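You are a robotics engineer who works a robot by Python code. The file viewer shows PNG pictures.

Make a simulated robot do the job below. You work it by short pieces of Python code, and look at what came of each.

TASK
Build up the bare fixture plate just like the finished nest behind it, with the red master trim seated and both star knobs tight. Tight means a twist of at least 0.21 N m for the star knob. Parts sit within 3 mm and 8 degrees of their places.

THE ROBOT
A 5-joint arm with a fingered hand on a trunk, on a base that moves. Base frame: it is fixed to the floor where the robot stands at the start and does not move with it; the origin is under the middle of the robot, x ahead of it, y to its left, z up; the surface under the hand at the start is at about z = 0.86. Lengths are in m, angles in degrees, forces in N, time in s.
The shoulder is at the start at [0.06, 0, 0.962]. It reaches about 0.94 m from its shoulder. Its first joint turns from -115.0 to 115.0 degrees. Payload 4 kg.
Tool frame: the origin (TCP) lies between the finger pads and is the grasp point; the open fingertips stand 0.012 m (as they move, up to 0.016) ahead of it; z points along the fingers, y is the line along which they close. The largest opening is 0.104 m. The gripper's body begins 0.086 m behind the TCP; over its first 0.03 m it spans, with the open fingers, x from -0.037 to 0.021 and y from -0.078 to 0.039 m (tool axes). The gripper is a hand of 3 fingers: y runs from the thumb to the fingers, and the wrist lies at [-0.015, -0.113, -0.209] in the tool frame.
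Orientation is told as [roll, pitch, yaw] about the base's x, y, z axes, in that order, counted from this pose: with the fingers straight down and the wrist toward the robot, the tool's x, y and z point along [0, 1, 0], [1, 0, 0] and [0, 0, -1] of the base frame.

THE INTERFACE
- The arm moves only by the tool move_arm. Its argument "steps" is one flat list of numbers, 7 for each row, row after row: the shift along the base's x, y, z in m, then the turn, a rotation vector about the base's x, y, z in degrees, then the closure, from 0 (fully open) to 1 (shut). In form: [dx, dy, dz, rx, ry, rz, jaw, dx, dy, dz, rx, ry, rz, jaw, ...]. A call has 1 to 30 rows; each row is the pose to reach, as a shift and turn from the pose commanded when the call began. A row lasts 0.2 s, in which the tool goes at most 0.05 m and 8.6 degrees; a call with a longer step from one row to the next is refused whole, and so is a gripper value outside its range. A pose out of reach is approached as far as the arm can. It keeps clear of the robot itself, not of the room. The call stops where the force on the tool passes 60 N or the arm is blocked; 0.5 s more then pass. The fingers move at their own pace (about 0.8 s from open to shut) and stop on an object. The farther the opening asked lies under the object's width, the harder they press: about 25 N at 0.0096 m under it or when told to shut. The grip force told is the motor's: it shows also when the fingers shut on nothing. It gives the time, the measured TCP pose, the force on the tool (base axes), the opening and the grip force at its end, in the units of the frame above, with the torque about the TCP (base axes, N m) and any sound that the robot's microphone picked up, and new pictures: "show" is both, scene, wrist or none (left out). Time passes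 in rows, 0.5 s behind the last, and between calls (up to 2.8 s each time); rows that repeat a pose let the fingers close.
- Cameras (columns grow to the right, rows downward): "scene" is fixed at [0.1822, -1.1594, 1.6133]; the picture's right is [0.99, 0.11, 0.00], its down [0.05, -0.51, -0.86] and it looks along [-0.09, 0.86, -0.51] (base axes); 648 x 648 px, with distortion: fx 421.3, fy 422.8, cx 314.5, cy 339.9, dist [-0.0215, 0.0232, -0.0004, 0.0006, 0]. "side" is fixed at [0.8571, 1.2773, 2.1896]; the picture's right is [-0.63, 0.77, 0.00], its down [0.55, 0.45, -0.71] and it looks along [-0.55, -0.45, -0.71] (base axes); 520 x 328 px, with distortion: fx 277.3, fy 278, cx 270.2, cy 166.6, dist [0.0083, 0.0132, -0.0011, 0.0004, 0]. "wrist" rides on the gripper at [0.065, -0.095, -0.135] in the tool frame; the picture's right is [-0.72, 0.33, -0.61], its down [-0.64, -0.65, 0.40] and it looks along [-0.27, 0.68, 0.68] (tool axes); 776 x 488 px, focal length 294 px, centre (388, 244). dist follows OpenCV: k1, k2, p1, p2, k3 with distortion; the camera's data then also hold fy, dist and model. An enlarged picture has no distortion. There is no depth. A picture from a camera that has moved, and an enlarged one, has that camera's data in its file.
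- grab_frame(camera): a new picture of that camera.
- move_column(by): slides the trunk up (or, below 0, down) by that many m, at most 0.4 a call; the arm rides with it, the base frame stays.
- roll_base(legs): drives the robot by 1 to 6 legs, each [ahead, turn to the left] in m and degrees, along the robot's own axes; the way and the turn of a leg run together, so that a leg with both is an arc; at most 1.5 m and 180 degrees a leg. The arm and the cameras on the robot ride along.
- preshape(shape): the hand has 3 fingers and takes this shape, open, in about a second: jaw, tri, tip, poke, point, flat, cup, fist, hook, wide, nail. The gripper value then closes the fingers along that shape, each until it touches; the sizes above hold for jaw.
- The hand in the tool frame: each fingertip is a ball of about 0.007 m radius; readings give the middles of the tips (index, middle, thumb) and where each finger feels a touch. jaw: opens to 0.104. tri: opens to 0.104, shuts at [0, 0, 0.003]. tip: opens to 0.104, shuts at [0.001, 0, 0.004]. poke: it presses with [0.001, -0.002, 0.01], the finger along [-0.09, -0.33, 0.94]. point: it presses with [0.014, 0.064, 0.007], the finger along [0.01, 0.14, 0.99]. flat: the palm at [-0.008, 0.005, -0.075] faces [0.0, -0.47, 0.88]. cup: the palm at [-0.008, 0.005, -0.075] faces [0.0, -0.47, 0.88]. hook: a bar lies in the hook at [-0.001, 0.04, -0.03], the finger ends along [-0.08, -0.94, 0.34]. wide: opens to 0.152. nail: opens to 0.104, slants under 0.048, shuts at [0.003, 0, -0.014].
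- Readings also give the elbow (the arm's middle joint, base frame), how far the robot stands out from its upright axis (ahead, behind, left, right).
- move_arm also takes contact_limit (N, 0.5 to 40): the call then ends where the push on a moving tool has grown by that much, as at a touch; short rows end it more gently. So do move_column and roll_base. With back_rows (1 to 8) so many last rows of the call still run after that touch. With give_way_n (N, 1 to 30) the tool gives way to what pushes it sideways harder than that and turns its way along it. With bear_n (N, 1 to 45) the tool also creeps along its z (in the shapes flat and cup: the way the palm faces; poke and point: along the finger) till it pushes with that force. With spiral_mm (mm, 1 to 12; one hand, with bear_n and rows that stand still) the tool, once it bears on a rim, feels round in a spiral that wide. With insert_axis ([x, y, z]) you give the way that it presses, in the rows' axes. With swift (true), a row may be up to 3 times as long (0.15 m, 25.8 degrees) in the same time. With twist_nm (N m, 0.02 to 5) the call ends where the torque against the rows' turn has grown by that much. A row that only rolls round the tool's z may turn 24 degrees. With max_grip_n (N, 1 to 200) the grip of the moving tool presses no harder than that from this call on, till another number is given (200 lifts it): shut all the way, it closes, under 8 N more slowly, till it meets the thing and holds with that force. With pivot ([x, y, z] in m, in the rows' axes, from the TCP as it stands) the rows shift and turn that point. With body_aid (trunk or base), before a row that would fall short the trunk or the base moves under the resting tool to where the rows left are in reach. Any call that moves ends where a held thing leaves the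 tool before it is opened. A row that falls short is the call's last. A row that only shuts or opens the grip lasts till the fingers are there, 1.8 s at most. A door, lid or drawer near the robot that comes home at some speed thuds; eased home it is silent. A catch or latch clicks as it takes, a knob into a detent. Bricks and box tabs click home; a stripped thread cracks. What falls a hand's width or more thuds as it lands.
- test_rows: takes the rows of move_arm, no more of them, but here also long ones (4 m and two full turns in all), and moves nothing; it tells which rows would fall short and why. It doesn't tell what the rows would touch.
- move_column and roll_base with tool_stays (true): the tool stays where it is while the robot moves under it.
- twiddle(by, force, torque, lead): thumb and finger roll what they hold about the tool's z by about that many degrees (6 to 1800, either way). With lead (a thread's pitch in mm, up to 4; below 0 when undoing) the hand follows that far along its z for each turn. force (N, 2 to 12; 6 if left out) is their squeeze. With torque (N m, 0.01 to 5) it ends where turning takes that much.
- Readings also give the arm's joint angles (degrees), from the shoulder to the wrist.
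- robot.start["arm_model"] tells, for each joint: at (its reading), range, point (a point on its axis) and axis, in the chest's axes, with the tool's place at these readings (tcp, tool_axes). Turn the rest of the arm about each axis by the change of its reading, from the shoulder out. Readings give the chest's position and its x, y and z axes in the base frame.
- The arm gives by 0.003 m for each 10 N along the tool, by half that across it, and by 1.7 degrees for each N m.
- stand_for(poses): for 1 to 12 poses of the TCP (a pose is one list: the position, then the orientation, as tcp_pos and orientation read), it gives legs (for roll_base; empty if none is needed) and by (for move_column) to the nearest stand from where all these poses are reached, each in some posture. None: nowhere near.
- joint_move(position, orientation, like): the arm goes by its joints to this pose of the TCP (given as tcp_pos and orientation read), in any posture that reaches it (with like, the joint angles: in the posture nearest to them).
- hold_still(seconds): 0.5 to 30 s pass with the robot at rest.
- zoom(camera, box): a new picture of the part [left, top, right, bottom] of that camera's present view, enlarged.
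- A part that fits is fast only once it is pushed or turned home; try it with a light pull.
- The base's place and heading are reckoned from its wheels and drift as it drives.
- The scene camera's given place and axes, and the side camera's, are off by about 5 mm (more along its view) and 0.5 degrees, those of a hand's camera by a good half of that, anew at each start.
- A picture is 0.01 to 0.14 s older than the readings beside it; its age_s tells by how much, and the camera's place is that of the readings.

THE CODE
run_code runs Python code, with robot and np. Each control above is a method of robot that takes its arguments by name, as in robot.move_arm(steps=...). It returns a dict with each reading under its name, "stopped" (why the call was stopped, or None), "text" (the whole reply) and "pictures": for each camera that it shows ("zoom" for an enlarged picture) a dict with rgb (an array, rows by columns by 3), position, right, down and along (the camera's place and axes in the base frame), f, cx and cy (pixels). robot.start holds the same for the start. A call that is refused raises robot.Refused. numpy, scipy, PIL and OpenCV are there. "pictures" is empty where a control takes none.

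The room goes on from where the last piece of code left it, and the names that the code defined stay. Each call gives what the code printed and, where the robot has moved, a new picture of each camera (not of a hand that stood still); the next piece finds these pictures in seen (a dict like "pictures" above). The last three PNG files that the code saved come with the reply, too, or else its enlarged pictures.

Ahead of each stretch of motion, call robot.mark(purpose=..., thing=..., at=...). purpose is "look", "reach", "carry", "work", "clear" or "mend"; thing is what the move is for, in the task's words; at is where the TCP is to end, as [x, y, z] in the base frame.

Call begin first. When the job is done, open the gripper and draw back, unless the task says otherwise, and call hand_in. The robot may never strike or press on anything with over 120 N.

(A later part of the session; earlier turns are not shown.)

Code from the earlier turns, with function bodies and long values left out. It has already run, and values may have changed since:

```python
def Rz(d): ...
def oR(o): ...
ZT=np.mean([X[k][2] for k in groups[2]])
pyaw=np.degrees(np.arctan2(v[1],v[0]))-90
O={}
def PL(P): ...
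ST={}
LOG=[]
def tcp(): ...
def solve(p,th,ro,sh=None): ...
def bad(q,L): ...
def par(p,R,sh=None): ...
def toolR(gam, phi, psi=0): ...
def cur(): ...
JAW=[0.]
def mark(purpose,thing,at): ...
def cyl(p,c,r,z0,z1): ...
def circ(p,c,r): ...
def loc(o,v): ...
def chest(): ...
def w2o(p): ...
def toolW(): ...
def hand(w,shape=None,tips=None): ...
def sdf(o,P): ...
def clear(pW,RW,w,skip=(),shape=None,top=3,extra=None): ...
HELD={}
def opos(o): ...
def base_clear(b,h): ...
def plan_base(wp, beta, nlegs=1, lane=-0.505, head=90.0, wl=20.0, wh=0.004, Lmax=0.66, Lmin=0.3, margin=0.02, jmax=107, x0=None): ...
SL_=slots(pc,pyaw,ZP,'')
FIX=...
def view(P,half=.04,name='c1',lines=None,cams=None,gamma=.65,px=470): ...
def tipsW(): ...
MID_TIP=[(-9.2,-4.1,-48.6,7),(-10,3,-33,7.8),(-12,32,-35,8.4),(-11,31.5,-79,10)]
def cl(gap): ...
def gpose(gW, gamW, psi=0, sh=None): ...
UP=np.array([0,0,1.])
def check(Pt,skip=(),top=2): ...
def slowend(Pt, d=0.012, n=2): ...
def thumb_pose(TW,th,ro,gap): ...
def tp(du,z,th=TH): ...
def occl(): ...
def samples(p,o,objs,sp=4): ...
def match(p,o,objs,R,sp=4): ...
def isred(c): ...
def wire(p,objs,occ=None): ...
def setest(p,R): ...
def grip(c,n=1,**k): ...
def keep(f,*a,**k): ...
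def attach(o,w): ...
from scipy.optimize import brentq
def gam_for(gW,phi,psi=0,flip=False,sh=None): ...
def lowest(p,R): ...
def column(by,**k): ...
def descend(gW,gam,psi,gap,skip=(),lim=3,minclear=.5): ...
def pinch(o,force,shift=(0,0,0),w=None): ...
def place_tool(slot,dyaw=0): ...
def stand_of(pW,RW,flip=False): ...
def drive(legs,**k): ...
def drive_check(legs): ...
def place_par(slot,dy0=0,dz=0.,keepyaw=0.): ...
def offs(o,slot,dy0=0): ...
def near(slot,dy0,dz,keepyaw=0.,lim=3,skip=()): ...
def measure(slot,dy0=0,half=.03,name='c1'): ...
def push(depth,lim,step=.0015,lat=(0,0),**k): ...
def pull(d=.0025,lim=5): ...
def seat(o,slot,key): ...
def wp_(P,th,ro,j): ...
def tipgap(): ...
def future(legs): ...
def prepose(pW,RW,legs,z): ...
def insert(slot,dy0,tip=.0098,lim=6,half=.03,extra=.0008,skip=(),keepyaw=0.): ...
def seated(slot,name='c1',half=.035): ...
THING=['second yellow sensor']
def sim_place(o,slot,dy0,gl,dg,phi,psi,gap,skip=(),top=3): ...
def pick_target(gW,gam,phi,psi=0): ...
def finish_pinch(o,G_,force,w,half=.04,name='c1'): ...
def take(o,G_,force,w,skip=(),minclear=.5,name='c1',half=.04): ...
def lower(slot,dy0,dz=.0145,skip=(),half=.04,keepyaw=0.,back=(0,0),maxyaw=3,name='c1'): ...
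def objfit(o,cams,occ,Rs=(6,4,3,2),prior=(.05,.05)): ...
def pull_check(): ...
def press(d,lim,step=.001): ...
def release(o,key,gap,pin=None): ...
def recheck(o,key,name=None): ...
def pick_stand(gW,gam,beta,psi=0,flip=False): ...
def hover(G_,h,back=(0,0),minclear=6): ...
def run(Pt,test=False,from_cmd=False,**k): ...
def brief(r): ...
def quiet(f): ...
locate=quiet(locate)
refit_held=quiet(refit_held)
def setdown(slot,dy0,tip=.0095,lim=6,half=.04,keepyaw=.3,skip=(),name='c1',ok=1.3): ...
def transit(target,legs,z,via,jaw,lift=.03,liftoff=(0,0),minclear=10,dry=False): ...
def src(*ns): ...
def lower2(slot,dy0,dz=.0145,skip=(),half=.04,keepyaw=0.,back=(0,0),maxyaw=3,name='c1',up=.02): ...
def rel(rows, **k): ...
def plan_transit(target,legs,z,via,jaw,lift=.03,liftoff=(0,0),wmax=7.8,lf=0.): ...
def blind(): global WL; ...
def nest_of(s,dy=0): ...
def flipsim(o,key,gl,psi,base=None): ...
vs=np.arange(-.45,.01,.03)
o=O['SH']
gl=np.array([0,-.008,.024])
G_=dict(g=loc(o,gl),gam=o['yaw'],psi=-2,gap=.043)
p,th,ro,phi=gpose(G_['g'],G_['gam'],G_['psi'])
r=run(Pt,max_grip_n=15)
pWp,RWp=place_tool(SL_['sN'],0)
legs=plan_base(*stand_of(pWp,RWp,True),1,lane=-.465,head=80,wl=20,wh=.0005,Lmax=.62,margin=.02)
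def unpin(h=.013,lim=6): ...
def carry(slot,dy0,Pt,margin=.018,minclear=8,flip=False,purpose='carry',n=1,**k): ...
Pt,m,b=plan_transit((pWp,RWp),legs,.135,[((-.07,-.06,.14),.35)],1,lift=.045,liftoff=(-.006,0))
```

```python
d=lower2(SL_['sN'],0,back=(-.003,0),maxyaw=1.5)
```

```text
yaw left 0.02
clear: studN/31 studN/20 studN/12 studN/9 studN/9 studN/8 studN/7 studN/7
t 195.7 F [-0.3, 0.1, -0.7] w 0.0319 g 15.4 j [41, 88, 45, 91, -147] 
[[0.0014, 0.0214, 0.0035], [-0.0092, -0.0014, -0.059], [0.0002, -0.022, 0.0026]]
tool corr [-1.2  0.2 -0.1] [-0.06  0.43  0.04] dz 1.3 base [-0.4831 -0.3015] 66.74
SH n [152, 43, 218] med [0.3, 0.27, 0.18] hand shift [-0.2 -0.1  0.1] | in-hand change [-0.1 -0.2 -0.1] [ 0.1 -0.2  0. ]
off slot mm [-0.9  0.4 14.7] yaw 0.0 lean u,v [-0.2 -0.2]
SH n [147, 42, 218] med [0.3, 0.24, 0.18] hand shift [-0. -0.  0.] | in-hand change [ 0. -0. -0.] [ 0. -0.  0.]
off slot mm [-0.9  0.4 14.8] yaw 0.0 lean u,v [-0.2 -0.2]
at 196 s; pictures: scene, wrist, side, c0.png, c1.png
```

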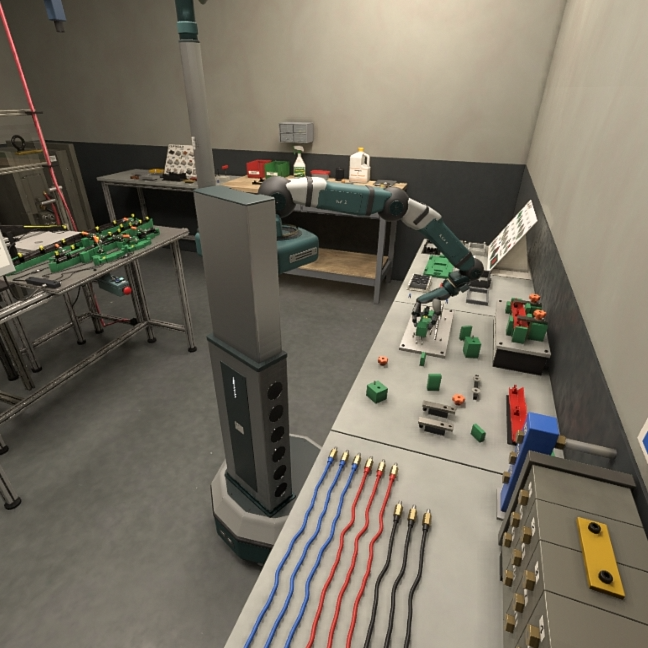

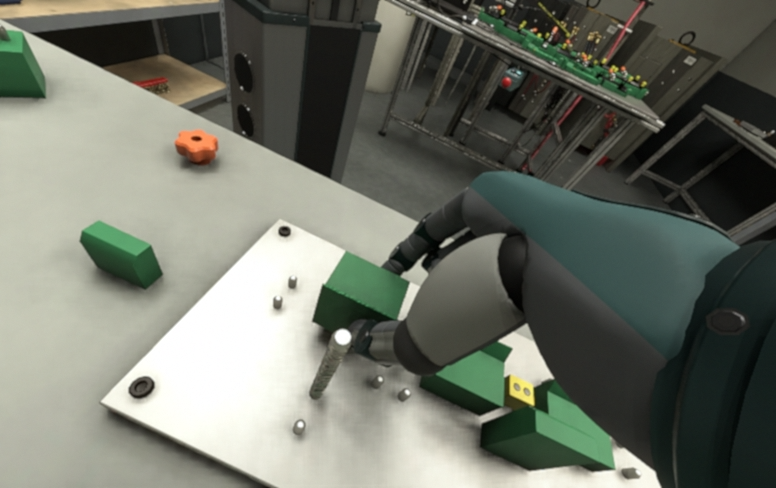

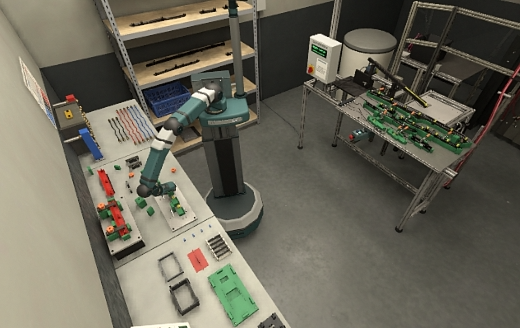

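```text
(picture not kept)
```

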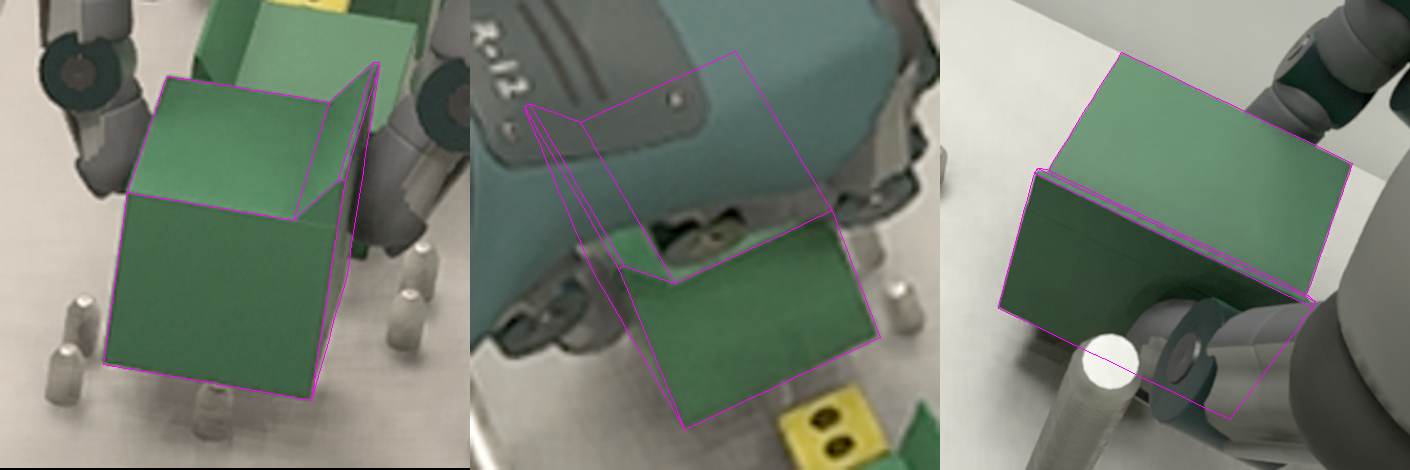

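```python
ok=setdown(SL_['sN'],0,keepyaw=.5); print(ok)
if ok: release(o,'sN',.043); locate(False,Rs=(10,5,3,2)); recheck(o,'sN')
```

```text
clear: studN/7 studN/7
yaw left -0.1
t 196.5 F [0.3, -0.2, 0.5] w 0.0319 g 15.0 j [41, 90, 43, 92, -147] 
tool corr [ 0.7 -0.5 -0.3] [ 0.08  0.42 -0.02] dz 1.1 base [-0.4826 -0.3018] 66.72
SH n [146, 39, 216] med [0.31, 0.72, 0.2] hand shift [ 0.1  0.  -0. ] | in-hand change [-0.1  0.   0. ] [-0.  -0.2  0. ]
off slot mm [ 1.1 -0.2  9.1] yaw -0.0 lean u,v [-0.  -0.4]
t 198.4 F [0.0, -1.8, 2.4] w 0.0319 g 15.2 j [41, 91, 41, 92, -147] 
    err [2.4 1.9 2.2] [-0.  -0.2  0.1]
tool corr [-2.2 -0.6 -0.2] [-0.06  0.45 -0.06] dz 0.8 base [-0.4861 -0.302 ] 66.65
SH n [145, 37, 180] med [0.58, 0.73, 0.26] hand shift [-0.3 -0.1 -0.1] | in-hand change [1.3 0.5 0.1] [-1.3  1.8 -0.5]
off slot mm [-0.3 -0.   0.5] yaw 0.1 lean u,v [1.2 1.4]
True
t 199.3 F [0.3, 0.7, 0.3] w 0.0403 g 0.1 j [41, 91, 41, 92, -147] 
tool corr [ 0.7  0.  -1.1] [-0.06  0.37  0.05] dz -0.5 base [-0.4854 -0.3023] 66.72
SH n [153, 34, 211] med [0.31, 0.69, 0.26] hand shift [-0.1  0.  -0. ]
off slot mm [ 0.2  0.2 -0. ] yaw -0.2 lean u,v [-0.4 -0.2]
at 199 s; pictures: scene, wrist, side, c1.png, c0.png
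```

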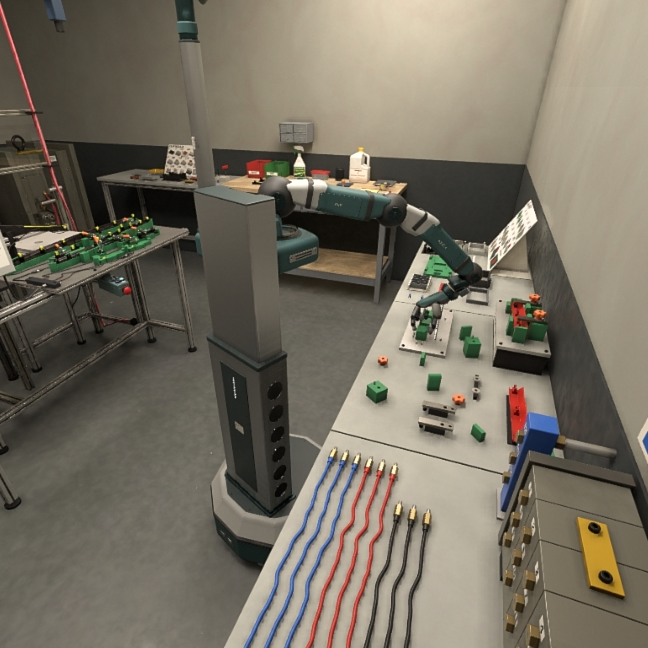

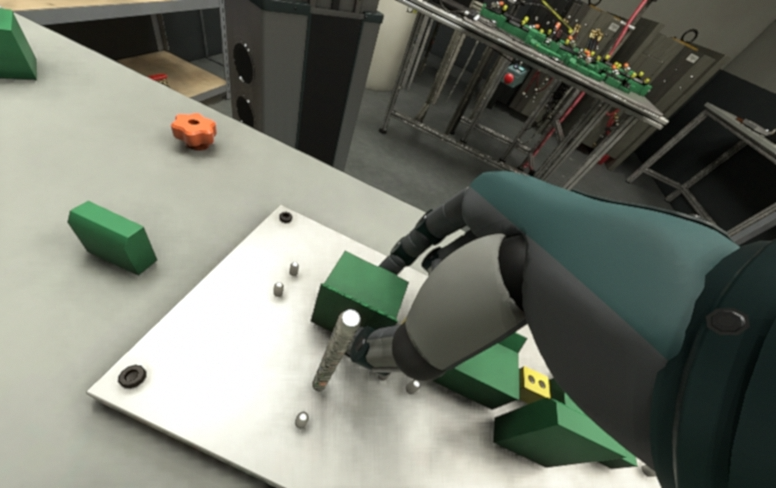

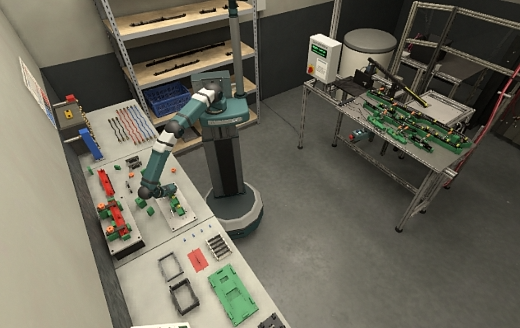

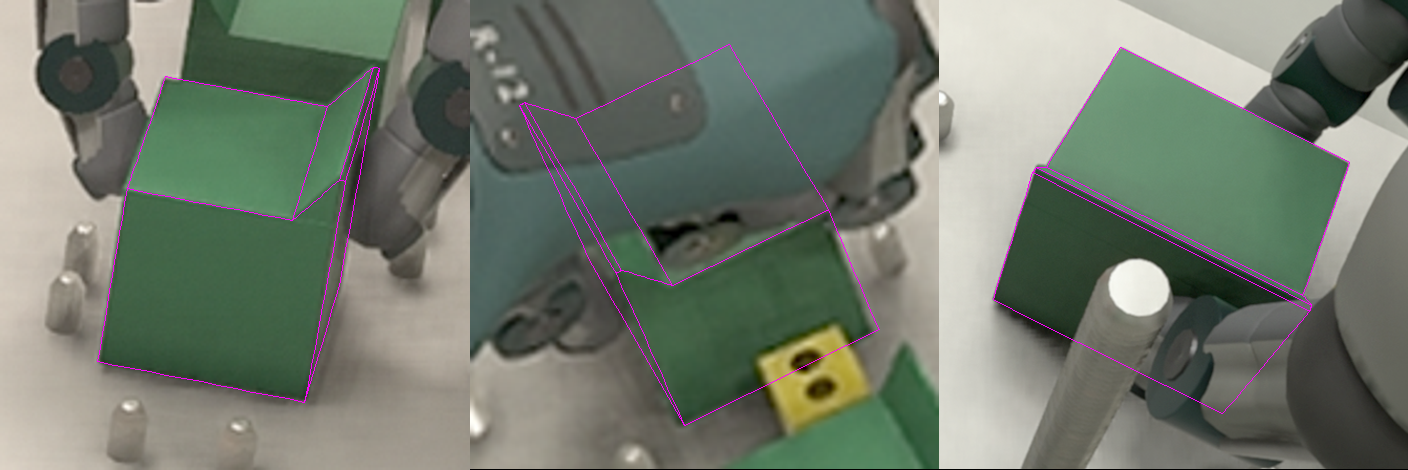

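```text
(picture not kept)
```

```python
o=O['SM']; print(PL(opos(o)),o['yaw']-pyaw)
for phi in(8,11,14):
    for vy in(0,-.004):
        gl=np.array([0,vy,.018]); tg=pick_target(loc(o,gl),o['yaw']+180,phi,0)
        print(phi,vy,stand_of(*tg,True),clear(*tg,.046,skip=('SM',),top=2),sim_place(o,SL_['sM'],0,gl,180,phi,0,.044,top=2))
o=O['SL']; print(PL(opos(o)),o['yaw']-pyaw)
for phi in(-14,-10,10,14,18):
    for vy in(0,.005,-.005):
        gl=np.array([0,vy,.0125]); tg=pick_target(loc(o,gl),o['yaw'],phi,0)
        print(phi,vy,round(stand_of(*tg)[1]),clear(*tg,.044,skip=('SL',),top=2),sim_place(o,SL_['sP'],0,gl,0,phi,0,.043,top=2))
```

```text
[-0.0152 -0.0003  0.012 ] 0.033027787337893244
8 0 (array([0.0975, 0.044 , 0.2383]), np.float64(10.498966394258105)) [(10.4, 'G1', 48), (11.7, 'plate', 0)] [(11.7, 'plate', 0), (14.2, 'G1', 0)]
8 -0.004 (array([0.0975, 0.04  , 0.2383]), np.float64(10.498966394258105)) [(11.7, 'plate', 0), (14.2, 'G1', 49)] [(10.2, 'G1', 0), (11.7, 'plate', 0)]
11 0 (array([0.0975, 0.0549, 0.2357]), np.float64(14.244893673760885)) [(8.5, 'G1', 49), (11.8, 'plate', 0)] [(11.8, 'plate', 0), (14.2, 'G1', 0)]
11 -0.004 (array([0.0975, 0.0509, 0.2357]), np.float64(14.244893673760885)) [(11.8, 'plate', 0), (12.2, 'G1', 49)] [(10.2, 'G1', 0), (11.8, 'plate', 0)]
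14 0 (array([0.0975, 0.0655, 0.2326]), np.float64(17.834860952493216)) [(6.5, 'G1', 49), (11.8, 'plate', 0)] [(11.8, 'plate', 0), (14.2, 'G1', 0)]
14 -0.004 (array([0.0975, 0.0615, 0.2326]), np.float64(17.834860952493216)) [(10.2, 'G1', 49), (11.8, 'plate', 0)] [(10.2, 'G1', 0), (11.8, 'plate', 0)]
[-0.0152  0.0802  0.012 ] -1.084504882746101
-14 0 -19 [(0.1, 'pin_fP1', 40), (0.8, 'studP', 32)] [(-0.6, 'studP', 48), (-0.5, 'pin_fP0', 0)]
-14 0.005 -19 [(-2.0, 'pin_fP1', 40), (1.2, 'studP', 30)] [(-2.8, 'pin_fP0', 0), (-1.6, 'G1', 50)]
-14 -0.005 -19 [(-1.4, 'pin_fP0', 40), (-1.2, 'studP', 7)] [(-4.3, 'studP', 50), (-2.0, 'pin_fP1', 0)]
-10 0 -14 [(0.2, 'pin_fP1', 40), (0.6, 'studP', 6)] [(-2.9, 'studP', 51), (-0.4, 'pin_fP0', 0)]
-10 0.005 -14 [(-2.0, 'pin_fP1', 40), (0.8, 'studP', 32)] [(-2.7, 'pin_fP0', 0), (1.0, 'G1', 50)]
-10 -0.005 -14 [(-2.4, 'studP', 8), (-1.4, 'pin_fP0', 40)] [(-6.7, 'studP', 51), (-1.9, 'pin_fP1', 0)]
10 0 12 [(-5.1, 'studP', 9), (-4.0, 'G1', 31)] [(-5.5, 'studP', 51), (-0.3, 'pin_fP0', 0)]
10 0.005 12 [(-4.4, 'studP', 9), (-1.9, 'pin_fP1', 40)] [(-8.3, 'studP', 51), (-2.3, 'pin_fP0', 0)]
10 -0.005 12 [(-8.3, 'G1', 30), (-2.8, 'studP', 9)] [(-1.4, 'pin_fP1', 0), (-1.3, 'studP', 51)]
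14 0 17 [(-7.0, 'G1', 31), (-4.1, 'studP', 9)] [(-2.8, 'studP', 50), (-0.2, 'pin_fP0', 0)]
14 0.005 17 [(-5.2, 'studP', 9), (-2.0, 'G1', 31)] [(-6.6, 'studP', 51), (-2.2, 'pin_fP0', 0)]
14 -0.005 17 [(-10.5, 'G1', 30), (-1.3, 'pin_fP0', 40)] [(-1.4, 'pin_fP1', 0), (1.1, 'studP', 47)]
18 0 21 [(-9.6, 'G1', 31), (-2.5, 'studP', 9)] [(-1.0, 'studP', 47), (-0.1, 'pin_fP0', 0)]
18 0.005 21 [(-5.0, 'studP', 9), (-4.8, 'G1', 32)] [(-4.4, 'studP', 50), (-2.1, 'pin_fP0', 0)]
18 -0.005 21 [(-12.4, 'G1', 29), (-1.3, 'pin_fP0', 40)] [(-1.3, 'pin_fP1', 0), (2.4, 'studP', 45)]
at 199 s; pictures: none, as the robot has not moved
```

```python
import itertools,time
o=O['SL']; near_=[FIX[k] for k in('studP','pin_fP0','pin_fP1','plate')]+[O['G1'],O['Y2']]
def clr(pW,RW,gap,obs):
    S=hand(gap); P=pW+S[:,:3]@RW.T; ds=[(float((sdf(x,P)-S[:,3]).min()*1e3),x['n']) for x in obs]; return min(ds)
res=[]; t0=time.time()
for opt in('A','B'):
  for phi in(-24,-20,-16,-12,-8,-6,6,8,12,16,20,24):
    for psi in(-10,-6,-3,0,3,6,10):
      for vy in np.arange(-.012,.0121,.003):
        # low-side finger at 14.5 mm, the wedge-side finger follows from the pitch
        s=1 if opt=='A' else -1; z=.0145+s*.0235*np.tan(np.radians(psi)) 
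        if s*psi<0: continue
        gl=np.array([0,vy,z]); dg=0 if opt=='A' else 180
        c1=clr(*pick_target(loc(o,gl),o['yaw']+dg,phi,psi),.040,near_)
        sl=SL_['sP']; c2=clr(*pick_target(opos(sl)+Rz(sl['yaw'])@gl+UP*.004,sl['yaw']+dg,phi,psi),.039,near_)
        res.append((round(min(c1[0],c2[0]),1),opt,phi,psi,round(vy*1e3),round(c1[0],1),c1[1],round(c2[0],1),c2[1]))
res.sort(reverse=True); print(time.time()-t0)
for r_ in res[:14]: print(r_)
print([r_ for r_ in res if r_[1]=='B'][:5]); print(MID_TIP)
```

```text
3.0295052528381348
(1.9, 'B', -12, -10, -6, 1.9, 'studP', 3.4, 'pin_fP1')
(1.8, 'B', 12, -10, 12, 4.1, 'studP', 1.8, 'G1')
(1.7, 'B', 8, -10, 12, 1.7, 'studP', 3.1, 'G1')
(1.6, 'B', -8, -10, -9, 1.6, 'G1', 3.4, 'pin_fP1')
(1.4, 'B', -6, -6, -9, 1.4, 'G1', 3.6, 'pin_fP1')
(1.3, 'B', -6, -10, -9, 1.3, 'studP', 3.4, 'pin_fP1')
(1.2, 'B', 12, -10, 9, 1.2, 'studP', 1.8, 'G1')
(0.9, 'B', -16, -10, -3, 0.9, 'studP', 3.7, 'pin_fP1')
(0.8, 'B', -16, 0, 0, 0.8, 'studP', 1.1, 'studP')
(0.8, 'B', -24, -10, 0, 0.8, 'G1', 4.7, 'pin_fP1')
(0.7, 'B', -8, -3, -6, 0.7, 'studP', 3.2, 'studP')
(0.7, 'B', -16, -6, -3, 0.7, 'G1', 3.9, 'pin_fP1')
(0.7, 'B', -20, -10, -3, 0.7, 'G1', 3.7, 'pin_fP1')
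(0.7, 'A', -16, 0, 0, 0.9, 'studP', 0.7, 'studP')
[(1.9, 'B', -12, -10, -6, 1.9, 'studP', 3.4, 'pin_fP1'), (1.8, 'B', 12, -10, 12, 4.1, 'studP', 1.8, 'G1'), (1.7, 'B', 8, -10, 12, 1.7, 'studP', 3.1, 'G1'), (1.6, 'B', -8, -10, -9, 1.6, 'G1', 3.4, 'pin_fP1'), (1.4, 'B', -6, -6, -9, 1.4, 'G1', 3.6, 'pin_fP1')]
[(-9.2, -4.1, -48.6, 7), (-10, 3, -33, 7.8), (-12, 32, -35, 8.4), (-11, 31.5, -79, 10)]
at 199 s; pictures: none, as the robot has not moved
```

```python
res=[]
for opt in('B',):
  for phi in(-18,-15,-12,-9,-7,7,9,12,15,18,21):
    for psi in(-16,-13,-10,-7,-4,0):
      for vy in np.arange(-.014,.0141,.002):
        z=.0145-.0235*np.tan(np.radians(psi)); gl=np.array([0,vy,z]); dg=180
        c1=clr(*pick_target(loc(o,gl),o['yaw']+dg,phi,psi),.041,near_)
        sl=SL_['sP']; c2=clr(*pick_target(opos(sl)+Rz(sl['yaw'])@gl+UP*.005,sl['yaw']+dg,phi,psi),.039,near_)
        res.append((round(min(c1[0],c2[0]),1),opt,phi,psi,round(vy*1e3),round(c1[0],1),c1[1],round(c2[0],1),c2[1]))
res.sort(reverse=True)
for r_ in res[:16]: print(r_)
```

```text
(3.1, 'B', 21, -16, 8, 3.1, 'studP', 3.9, 'G1')
(3.1, 'B', 15, -13, 10, 3.1, 'studP', 3.6, 'G1')
(3.1, 'B', 12, -16, 12, 3.5, 'studP', 3.1, 'G1')
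(3.0, 'B', 18, -16, 10, 3.9, 'studP', 3.0, 'G1')
(2.9, 'B', 15, -16, 10, 2.9, 'studP', 4.0, 'G1')
(2.7, 'B', 12, -13, 12, 3.7, 'studP', 2.7, 'G1')
(2.6, 'B', 18, -13, 10, 4.2, 'studP', 2.6, 'G1')
(2.5, 'B', 12, -10, 12, 4.0, 'studP', 2.5, 'G1')
(2.4, 'B', 18, -13, 8, 2.4, 'studP', 3.1, 'G1')
(2.4, 'B', 7, -10, 14, 3.0, 'studP', 2.4, 'G1')
(2.4, 'B', 7, -13, 14, 2.9, 'studP', 2.4, 'G1')
(2.4, 'B', 7, -16, 14, 2.8, 'studP', 2.4, 'G1')
(2.4, 'B', -15, -16, -6, 2.4, 'studP', 4.3, 'pin_fP1')
(2.3, 'B', 9, -10, 12, 2.3, 'studP', 3.7, 'G1')
(2.1, 'B', 18, -16, 8, 2.1, 'studP', 4.4, 'pin_fP0')
(2.1, 'B', 15, -16, 12, 4.7, 'studP', 2.1, 'G1')
at 199 s; pictures: none, as the robot has not moved
```

```python
for l in LOG:
    if 85<l['time_s']<120 and l['grasp_force']>10: print(l['time_s'],l['orientation'],l['fingertips'][0],l['fingertips'][2])
o=O['SL']; psi=-11; gl=np.array([0,.011,.0142-.0235*np.tan(np.radians(psi))]); G_=dict(g=loc(o,gl),gam=o['yaw']+180,psi=psi,gap=.042)
tg=pick_target(G_['g'],G_['gam'],13.5,psi); print(stand_of(*tg,True),clear(*tg,.042,skip=('SL',),top=4))
legs=plan_base(*stand_of(*tg,True),1,lane=-.45,head=90,wl=5,wh=.002,Lmax=.615,margin=.02)
p,R=future(legs)(*tg); th,ro,res=par(p,R); print(th,ro,solve(p,th,ro)[1:],solve(p+UP*.09,th,ro)[1:])
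Pt,m,b=plan_transit(tg,legs,.125,[],cl(G_['gap']),lift=.055,liftoff=(-.002,.004),wmax=8.3)
```

```text
95.2 [25.3, 3.1, -20.1] [0.0002, 0.0212, 0.0037] [-0.0007, -0.0229, 0.0026]
97.4 [25.7, 4.2, -21.5] [0.0002, 0.0212, 0.0037] [-0.0007, -0.0229, 0.0026]
98.9 [25.5, 4.3, -19.6] [0.0002, 0.0212, 0.0037] [-0.0007, -0.0229, 0.0026]
100.6 [25.2, 1.4, -18.5] [0.0002, 0.0212, 0.0037] [-0.0007, -0.0229, 0.0026]
101.4 [26.1, 1.7, -19.6] [0.0002, 0.0212, 0.0037] [-0.0007, -0.0229, 0.0026]
103.3 [26.2, 1.7, -19.6] [0.0002, 0.0212, 0.0037] [-0.0007, -0.0229, 0.0026]
104.5 [26.3, 1.4, -19.6] [0.0, 0.0218, 0.0045] [-0.0007, -0.0229, 0.0026]
105.9 [26.1, 1.6, -19.7] [0.0, 0.0218, 0.0045] [-0.0007, -0.0229, 0.0026]
108.3 [26.5, 1.3, -19.6] [-0.0001, 0.0209, 0.0035] [0.0003, -0.0229, 0.0027]
109.3 [26.4, 1.4, -19.7] [-0.0006, 0.0206, 0.004] [0.0008, -0.022, 0.0031]
110.5 [26.4, 1.3, -19.5] [-0.0006, 0.0206, 0.004] [0.0008, -0.022, 0.0031]
(array([0.1356, 0.1523, 0.2087]), np.float64(13.07806412661489)) [(3.5, 'studP', 46), (7.4, 'plate', 40), (9.3, 'pin_fP1', 0), (16.1, 'pin_fP0', 0)]
no base plan
227.74971907184084 -148.75467908489603 (array([  26.3473,  104.083 ,   12.3066,  111.3601, -148.7547]), np.float64(0.7669788955088241), np.float64(24.130337595546543)) (array([  26.3473,   97.5403,   12.3066,  117.9028, -148.7547]), np.float64(0.7404780138432158), np.float64(24.130337595546543))
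prepose [-0.0151  0.0916  0.125 ] 227.7 -148.8 res 15.62
clear: SH/4 SH/6 studN/32 G1/35[('L', 0.689)] G1/40[('j3', 115.8), ('L', 0.713)] studP/39[('j3', 117.4), ('L', 0.732)] studP/44[('j3', 118.0), ('L', 0.74)]
7 rows
at 199 s; pictures: none, as the robot has not moved
```

```python
for v_ in(-.10,-.08,-.06,-.04,-.02): print(v_,[round(base_clear(np.array([u_,v_]),h_)*1e3) for u_,h_ in((-.43,90),(-.44,90),(-.45,90),(-.43,75),(-.44,75),(-.43,100))])
l1=plan_base(*stand_of(*tg,True),1,lane=-.44,head=90,wl=1,wh=.0002,Lmax=.615,margin=.016,x0=[[.24,20]])
l2=plan_base(*stand_of(*tg,True),2,lane=-.44,head=85,wl=1,wh=.0005,Lmax=.615,margin=.02)
for lg in(l1,l2):
    if lg: p,R=future(lg)(*tg); th,ro,res=par(p,R); print(th,ro,solve(p,th,ro)[1:],solve(p+UP*.09,th,ro)[1:])
```

```text
-0.1 [41, 49, 57, 62, 69, 38]
-0.08 [29, 37, 44, 47, 53, 23]
-0.06 [16, 24, 32, 31, 37, 9]
-0.04 [4, 12, 20, 15, 21, -6]
-0.02 [-8, 0, 8, -1, 6, -21]
legs [[0.2616, 32.46]] end [-0.454 -0.046] 99.2 wrist r 0.615 clear 0.016 cost 0.32
legs [[0.109, 17.03], [0.1552, 4.4]] end [-0.447 -0.043] 88.2 wrist r 0.596 clear 0.02 cost 0.3
229.64435854018194 -162.494778858331 (array([  86.0904,   90.6873,   44.5976,   94.3595, -162.4948]), np.float64(0.6705037426123309), np.float64(-35.6128348522812)) (array([  86.0904,   75.7063,   59.3734,   94.5646, -162.4948]), np.float64(0.6399937681236133), np.float64(-35.6128348522812))
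229.6443588444571 -162.4989340246264 (array([  75.0693,   86.7248,   53.6297,   89.2898, -162.4989]), np.float64(0.6531473792696652), np.float64(-24.591745229116896)) (array([  75.0693,   72.5952,   66.3765,   90.6726, -162.4989]), np.float64(0.6217865408936103), np.float64(-24.591745229116896))
at 199 s; pictures: none, as the robot has not moved
```

```python
legs=l2; THING[0]='low support'
Pt,m,b=plan_transit(tg,legs,.13,[],cl(G_['gap']),lift=.06,liftoff=(-.002,.004),wmax=8.3); assert m>2 and not b
mark('mend',THING[0],w2o(tg[0])); r=run(Pt); assert drive_check(legs)>10; r=drive(legs); locate(True,Rs=(16,8,4,2))
p,th,ro,phi=gpose(G_['g'],G_['gam'],G_['psi']); print(phi,solve(p,th,ro)[1:],clear(*pick_target(G_['g'],G_['gam'],phi,psi),.042,skip=('SL',),top=2))
sl=SL_['sP']; print(clr(*pick_target(opos(sl)+Rz(sl['yaw'])@gl+UP*.005,sl['yaw']+180,phi,psi),.039,near_))
```

```text
prepose [-0.0345 -0.3352  0.13  ] 229.6 -162.5 res 0.0
clear: SH/4 SH/5 studN/11 studN/43 G2/73 G2/70 G2/76 G3/85 G3/78 G3/79
10 rows
t 201.8 F [-0.2, 0.4, 0.8] w 0.0427 g 0.0 j [75, 72, 67, 91, -162] 
drive: hand (29.4, 'studN') base [72, 89, 104, 118, 130, 140, 120, 95, 69, 52, 36, 20]
t 204.4 F [0.4, -0.5, 0.5] w 0.0427 g 0.1 j [75, 72, 67, 91, -162] 
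    base by wheels [-0.446 -0.041] 88.4
tool corr [ 1.6 -0.   2.1] [ 0.03  0.44 -0.3 ] dz 1.6 base [-0.4445 -0.0367] 88.12
12.758283491137117 (array([  75.7841,   86.1086,   55.209 ,   88.1531, -163.4295]), np.float64(0.6496926736591694), np.float64(-3.6573865718253766)) [(3.2, 'studP', 46), (7.4, 'plate', 40)]
(3.0742839592988336, 'G1')
at 204 s; pictures: scene, wrist, side, c0.png
```

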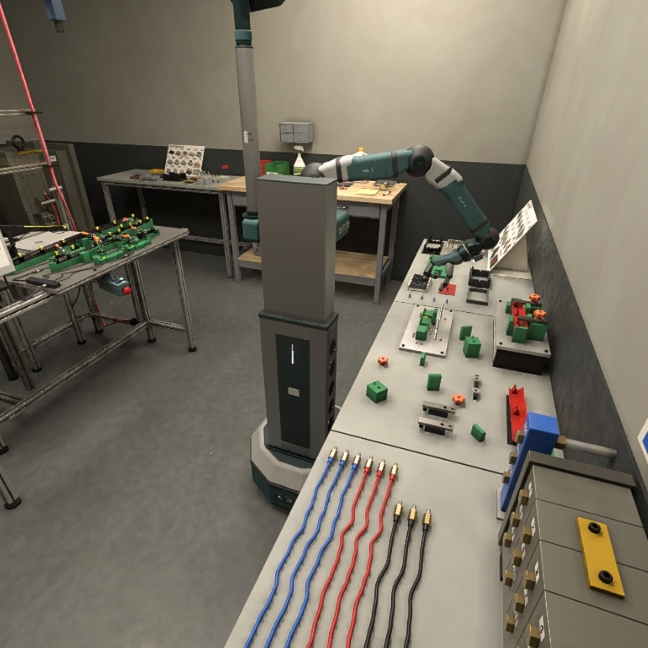

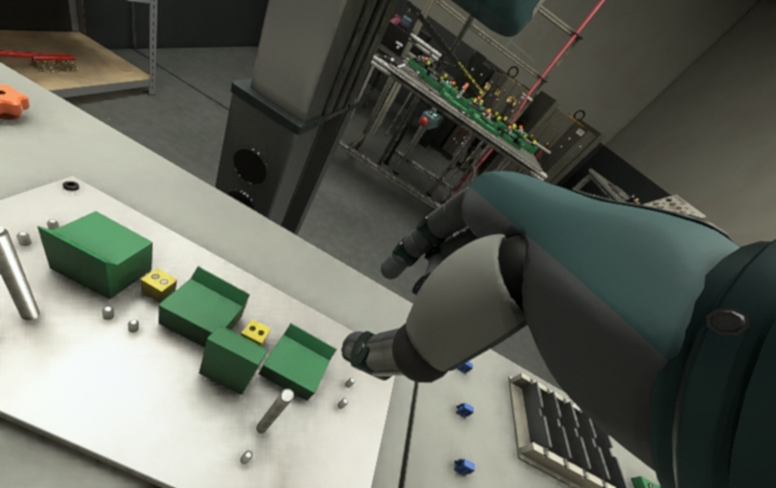

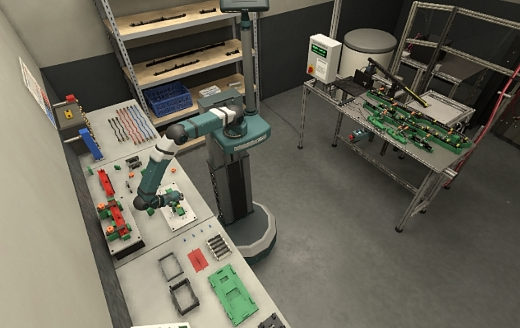

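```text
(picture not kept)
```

```python
hover(G_,.020,back=(-.001,.003),minclear=3)
tp_=tipsW(); c=tp_[[0,2]].mean(0); pW,RW=toolW(); S=hand(ST['gripper_width'])
st=FIX['studP']
view(c+UP*.01,.05,'c1',lambda c_:[circ(c_,pW+RW@s[:3],s[3]) for s in S[[0,3,6,9,40,43,46,49,52]]]+cyl(c_,[st['x'],st['y'],st['z']],st['r'],st['z'],st['z']+st['h'])+wire(c_,[o]))
```

```text
lean 12.8
clear: studP/31 studP/12 studP/7 studP/7 studP/7
t 205.9 F [-0.4, 0.1, 0.1] w 0.0427 g 0.0 j [75, 83, 58, 88, -163] 
tool corr [0.9 0.3 1.3] [0.08 0.38 0.03] dz 2.8 base [-0.443  -0.0375] 88.22
at 206 s; pictures: scene, wrist, side, c0.png, c1.png
```

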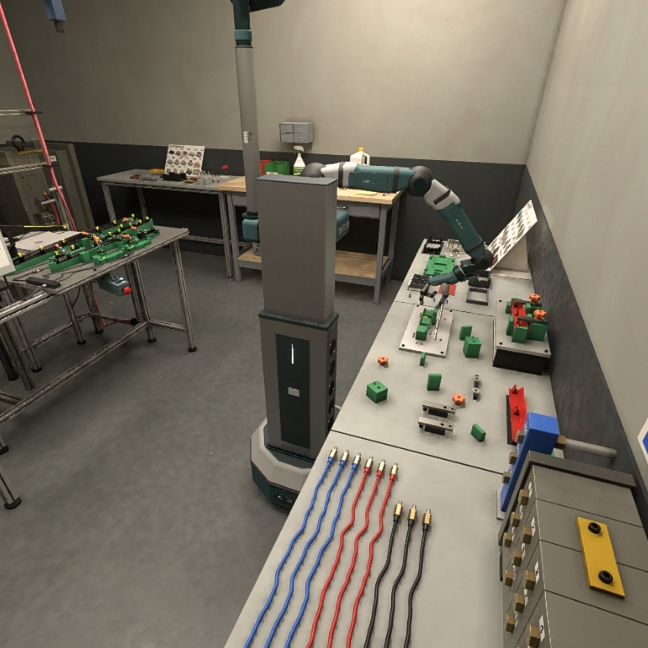

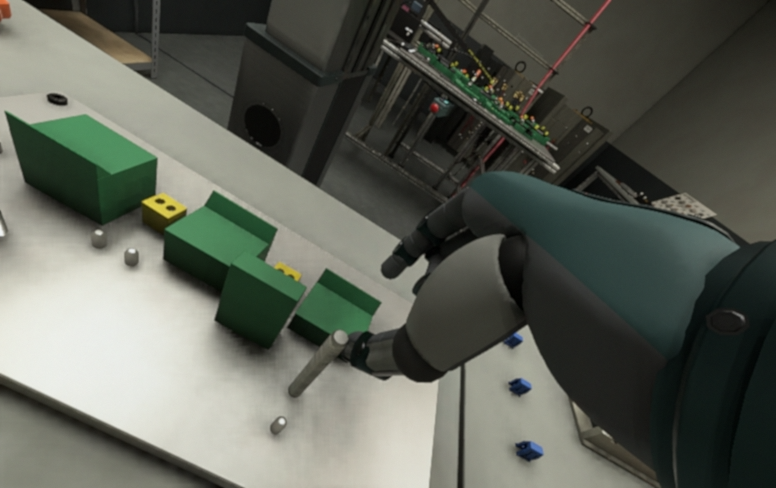

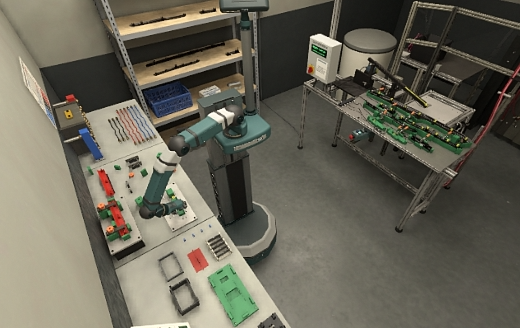

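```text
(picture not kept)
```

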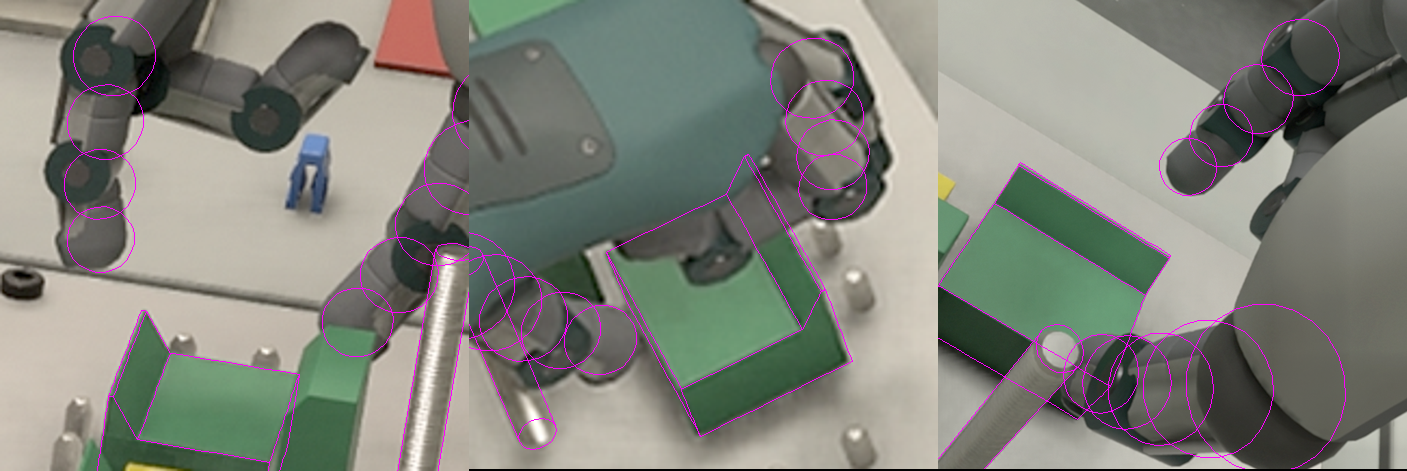

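```python
r=take(o,G_,15,.0354)
pWp,RWp=place_tool(SL_['sP'],0); print(stand_of(pWp,RWp),clear(pWp+UP*.005,RWp,.039,skip=('SL',),top=4))
legs=plan_base(*stand_of(pWp,RWp),1,lane=-.445,head=88,wl=1,wh=.002,Lmin=.2,margin=.016); print(legs)
```

```text
clear: studP/4 studP/3 SL/3
t 207.1 F [-0.1, 0.0, 0.4] w 0.0427 g 0.0 j [76, 86, 55, 88, -163] 
tool corr [-1.6  0.  -1.6] [0.24 0.55 0.13] dz 1.3 base [-0.4442 -0.0384] 88.35
pinch off target [ 0.5 -1.  -1.6]
t 208.6 F [0.6, 0.1, 0.1] w 0.0316 g 14.9 j [76, 86, 55, 88, -164] 
    tips [[0.0007, 0.0209, 0.004], [-0.009, -0.0044, -0.0519], [-0.0002, -0.0242, 0.0035]]
tool corr [ 0.4 -0.1  0. ] [ 0.19  0.33 -0.03] dz 1.3 base [-0.444  -0.0384] 88.31
SL n [80, 45, 227] med [0.34, 0.26, 0.75] hand shift [-0.   0.1 -0.1] | in-hand change [ 0.4  0.9 -0.6] [-2.9 -0.  -1.8]
tips in part [[-21.4  10.5  20.1]
 [ 23.3  10.7  14.2]]
(array([-0.1562,  0.0088,  0.2159]), np.float64(13.301867178510747)) [(0.7, 'G1', 29), (4.5, 'pin_fP0', 40), (8.3, 'studP', 8), (13.0, 'plate', 40)]
legs [[-0.081, -0.27]] end [-0.447 -0.119] 88.0 wrist r 0.296 clear 0.021 cost 0.08
[[-0.081, -0.27]]
at 209 s; pictures: scene, wrist, side, c0.png, c1.png
```

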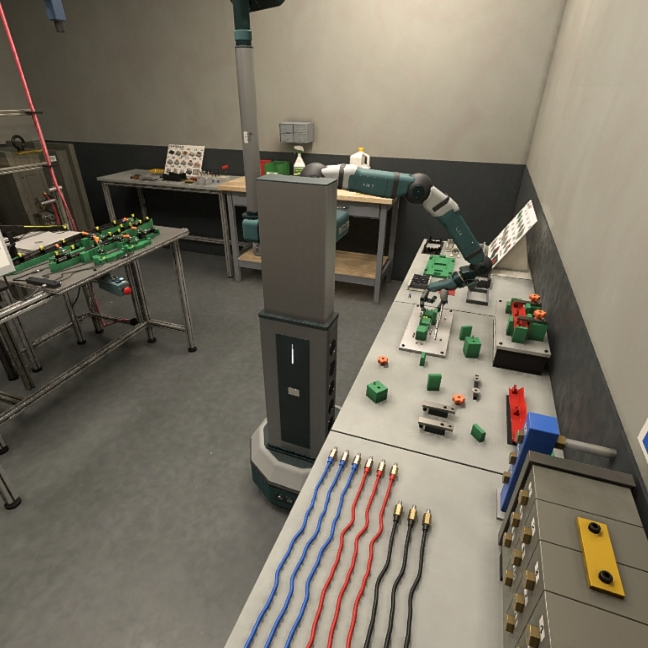

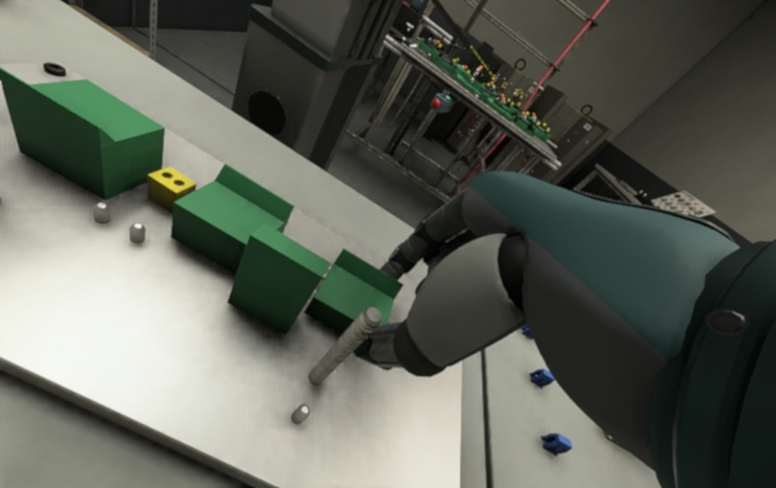

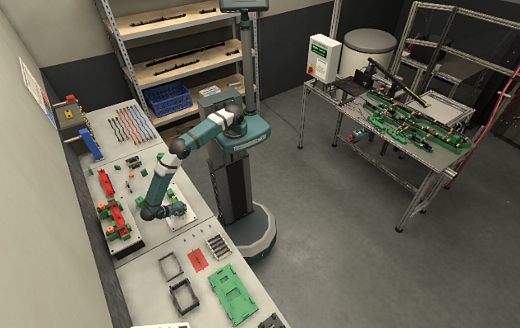

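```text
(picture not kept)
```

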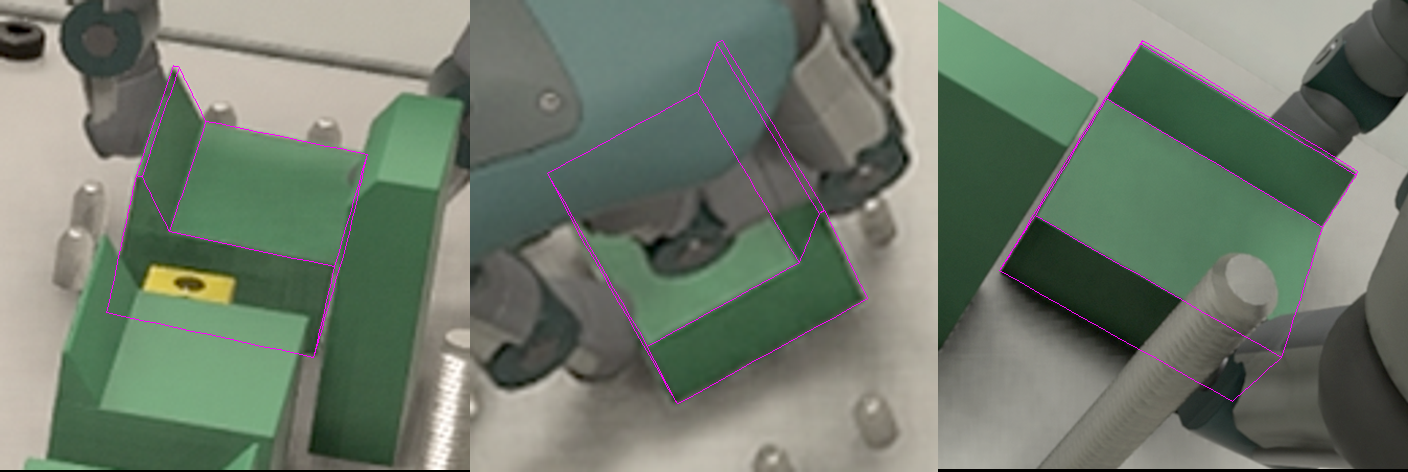

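```python
mark('mend',THING[0],w2o(pWp)); r=rel([(0,0,z) for z in(.003,.006,.009,.013,.017)],contact_limit=7)
locate(False,Rs=(10,5,3,2)); refit_held(name=None); refit_held(name='c1'); offs(o,SL_['sP'],180); print(((tipsW()-opos(o))@oR(o)*1e3).round(1)[[0,2]])
pWp,RWp=place_tool(SL_['sP'],0); print(stand_of(pWp,RWp),clear(pWp+UP*.005,RWp,.039,skip=('SL',),top=4))
```

```text
t 210.0 F [0.3, 0.6, -1.0] w 0.031 g 15.0 j [76, 83, 58, 88, -164] 
tool corr [-0.6 -0.4 -0.7] [0.13 0.21 0.06] dz 0.5 base [-0.4444 -0.0391] 88.38
SL n [112, 46, 195] med [0.36, 0.2, 0.3] hand shift [-0.2 -0.1 -0.2] | in-hand change [-0.8  0.3  0.9] [ 0.1 -1.5  0.1]
SL n [112, 46, 195] med [0.31, 0.2, 0.28] hand shift [-0.2 -0.1 -0.2] | in-hand change [ 0.1 -0.2 -0.2] [ 0.2  0.1 -0. ]
off slot mm [-0.6  0.9 17.4] yaw -0.3 lean u,v [ 3.  -1.8]
[[-21.   10.4  20.8]
 [ 23.6  10.6  14.6]]
(array([-0.1574,  0.0037,  0.2141]), np.float64(14.744162340352318)) [(0.9, 'G1', 29), (4.9, 'pin_fP0', 40), (9.2, 'studP', 8), (13.2, 'pin_fP1', 40)]
at 210 s; pictures: scene, wrist, side, c0.png, c1.png
```

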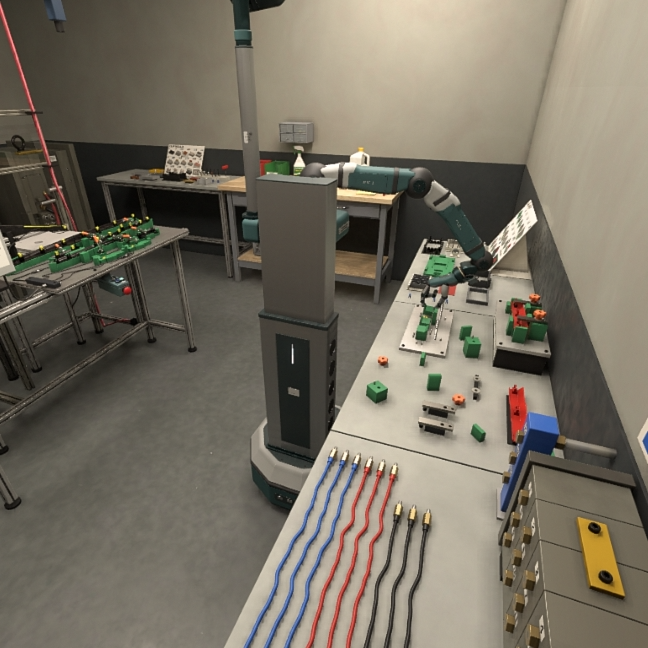

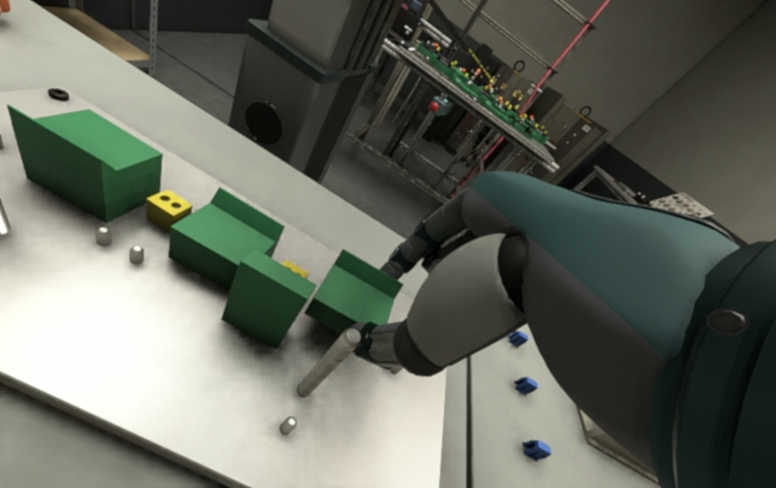

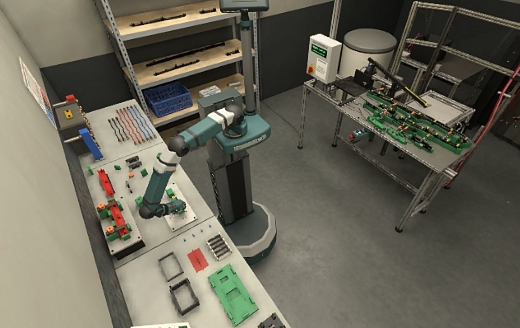

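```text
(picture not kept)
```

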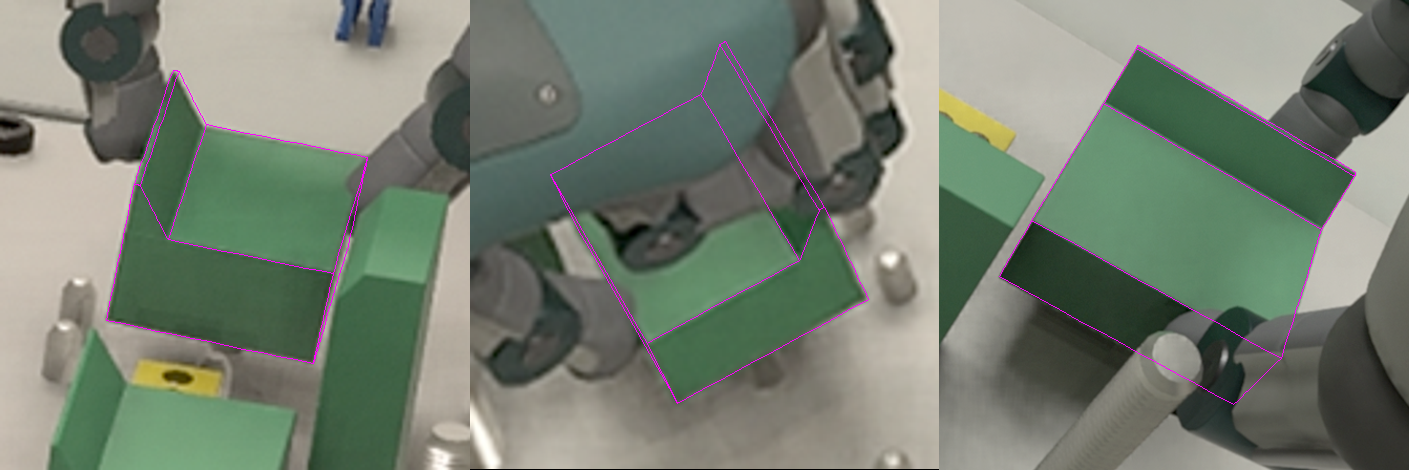

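```python
KB=dict(lane=-.447,head=88,wl=1,wh=.002,Lmin=.2,margin=.015)
legs=plan_base(*stand_of(pWp,RWp),1,**KB)
Pt,m,b=plan_transit((pWp,RWp),legs,.125,[((-.03,.13,.135),.3)],1,lift=.045,liftoff=(-.004,.006),wmax=8.4); assert m>2 and not b and len(Pt)<=30
carry(SL_['sP'],0,Pt,purpose='mend',**KB)
```

```text
legs [[-0.0929, -0.33]] end [-0.448 -0.132] 88.1 wrist r 0.298 clear 0.023 cost 0.09
prepose [-0.0138  0.1635  0.125 ] 132.8 19.7 res -0.01
clear: G1/4 G1/8 G1/23 G1/33 G1/43 studP/51 studP/57 studP/64 studP/69 studP/72 studP/73 studP/74 studP/75 studP/76 studP/75 studP/75 studP/74 studP/74 studP/74 studP/74 other/71 other/67 other/64 other/62 other/61 other/62 other/62 other/63
28 rows
t 216.1 F [-0.1, -0.3, -0.5] w 0.0308 g 15.1 j [74, 51, 134, -52, 20] 
tool corr [ 0.2  0.9 -0.2] [ 0.23 -0.08 -0.25] dz -0.1 base [-0.4456 -0.0366] 88.13
SL n [86, 91, 193] med [0.45, 0.32, 0.18] hand shift [-0.5 -0.2 -0.8] | in-hand change [ 0.5 -0.2 -0.2] [-0.1  0.2  1.2]
SL n [86, 89, 193] med [0.28, 0.26, 0.17] hand shift [-0.1 -0.  -0.2] | in-hand change [ 0.  -0.  -0.1] [ 0. -0. -0.]
(array([-0.1563,  0.0019,  0.2137]), np.float64(15.471964829890794))
legs [[-0.102, -0.11]] end [-0.45  -0.139] 88.0 wrist r 0.302 clear 0.024 cost 0.1
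drive: hand (39.3, 'G1') base [27, 37, 48, 58, 68, 80]
t 217.8 F [-0.1, 0.1, -1.0] w 0.0308 g 14.8 j [74, 51, 134, -52, 20] 
    base by wheels [-0.451 -0.135] 87.9
tool corr [ 0.8  0.9 -0.5] [-0.08 -0.25  0.  ] dz -1.6 base [-0.4489 -0.1382] 88.1
SL n [93, 92, 204] med [0.48, 0.27, 0.25] hand shift [-0.2  0.   0.5] | in-hand change [ 0.  -0.4 -0.5] [ 0.1 -0.2  0.1]
yaw left -0.3212282521871644 [(-4.7, 'G1', 30), (-0.8, 'pin_fP0', 41), (7.7, 'plate', 41)]
at 218 s; pictures: scene, wrist, side, c0.png
```

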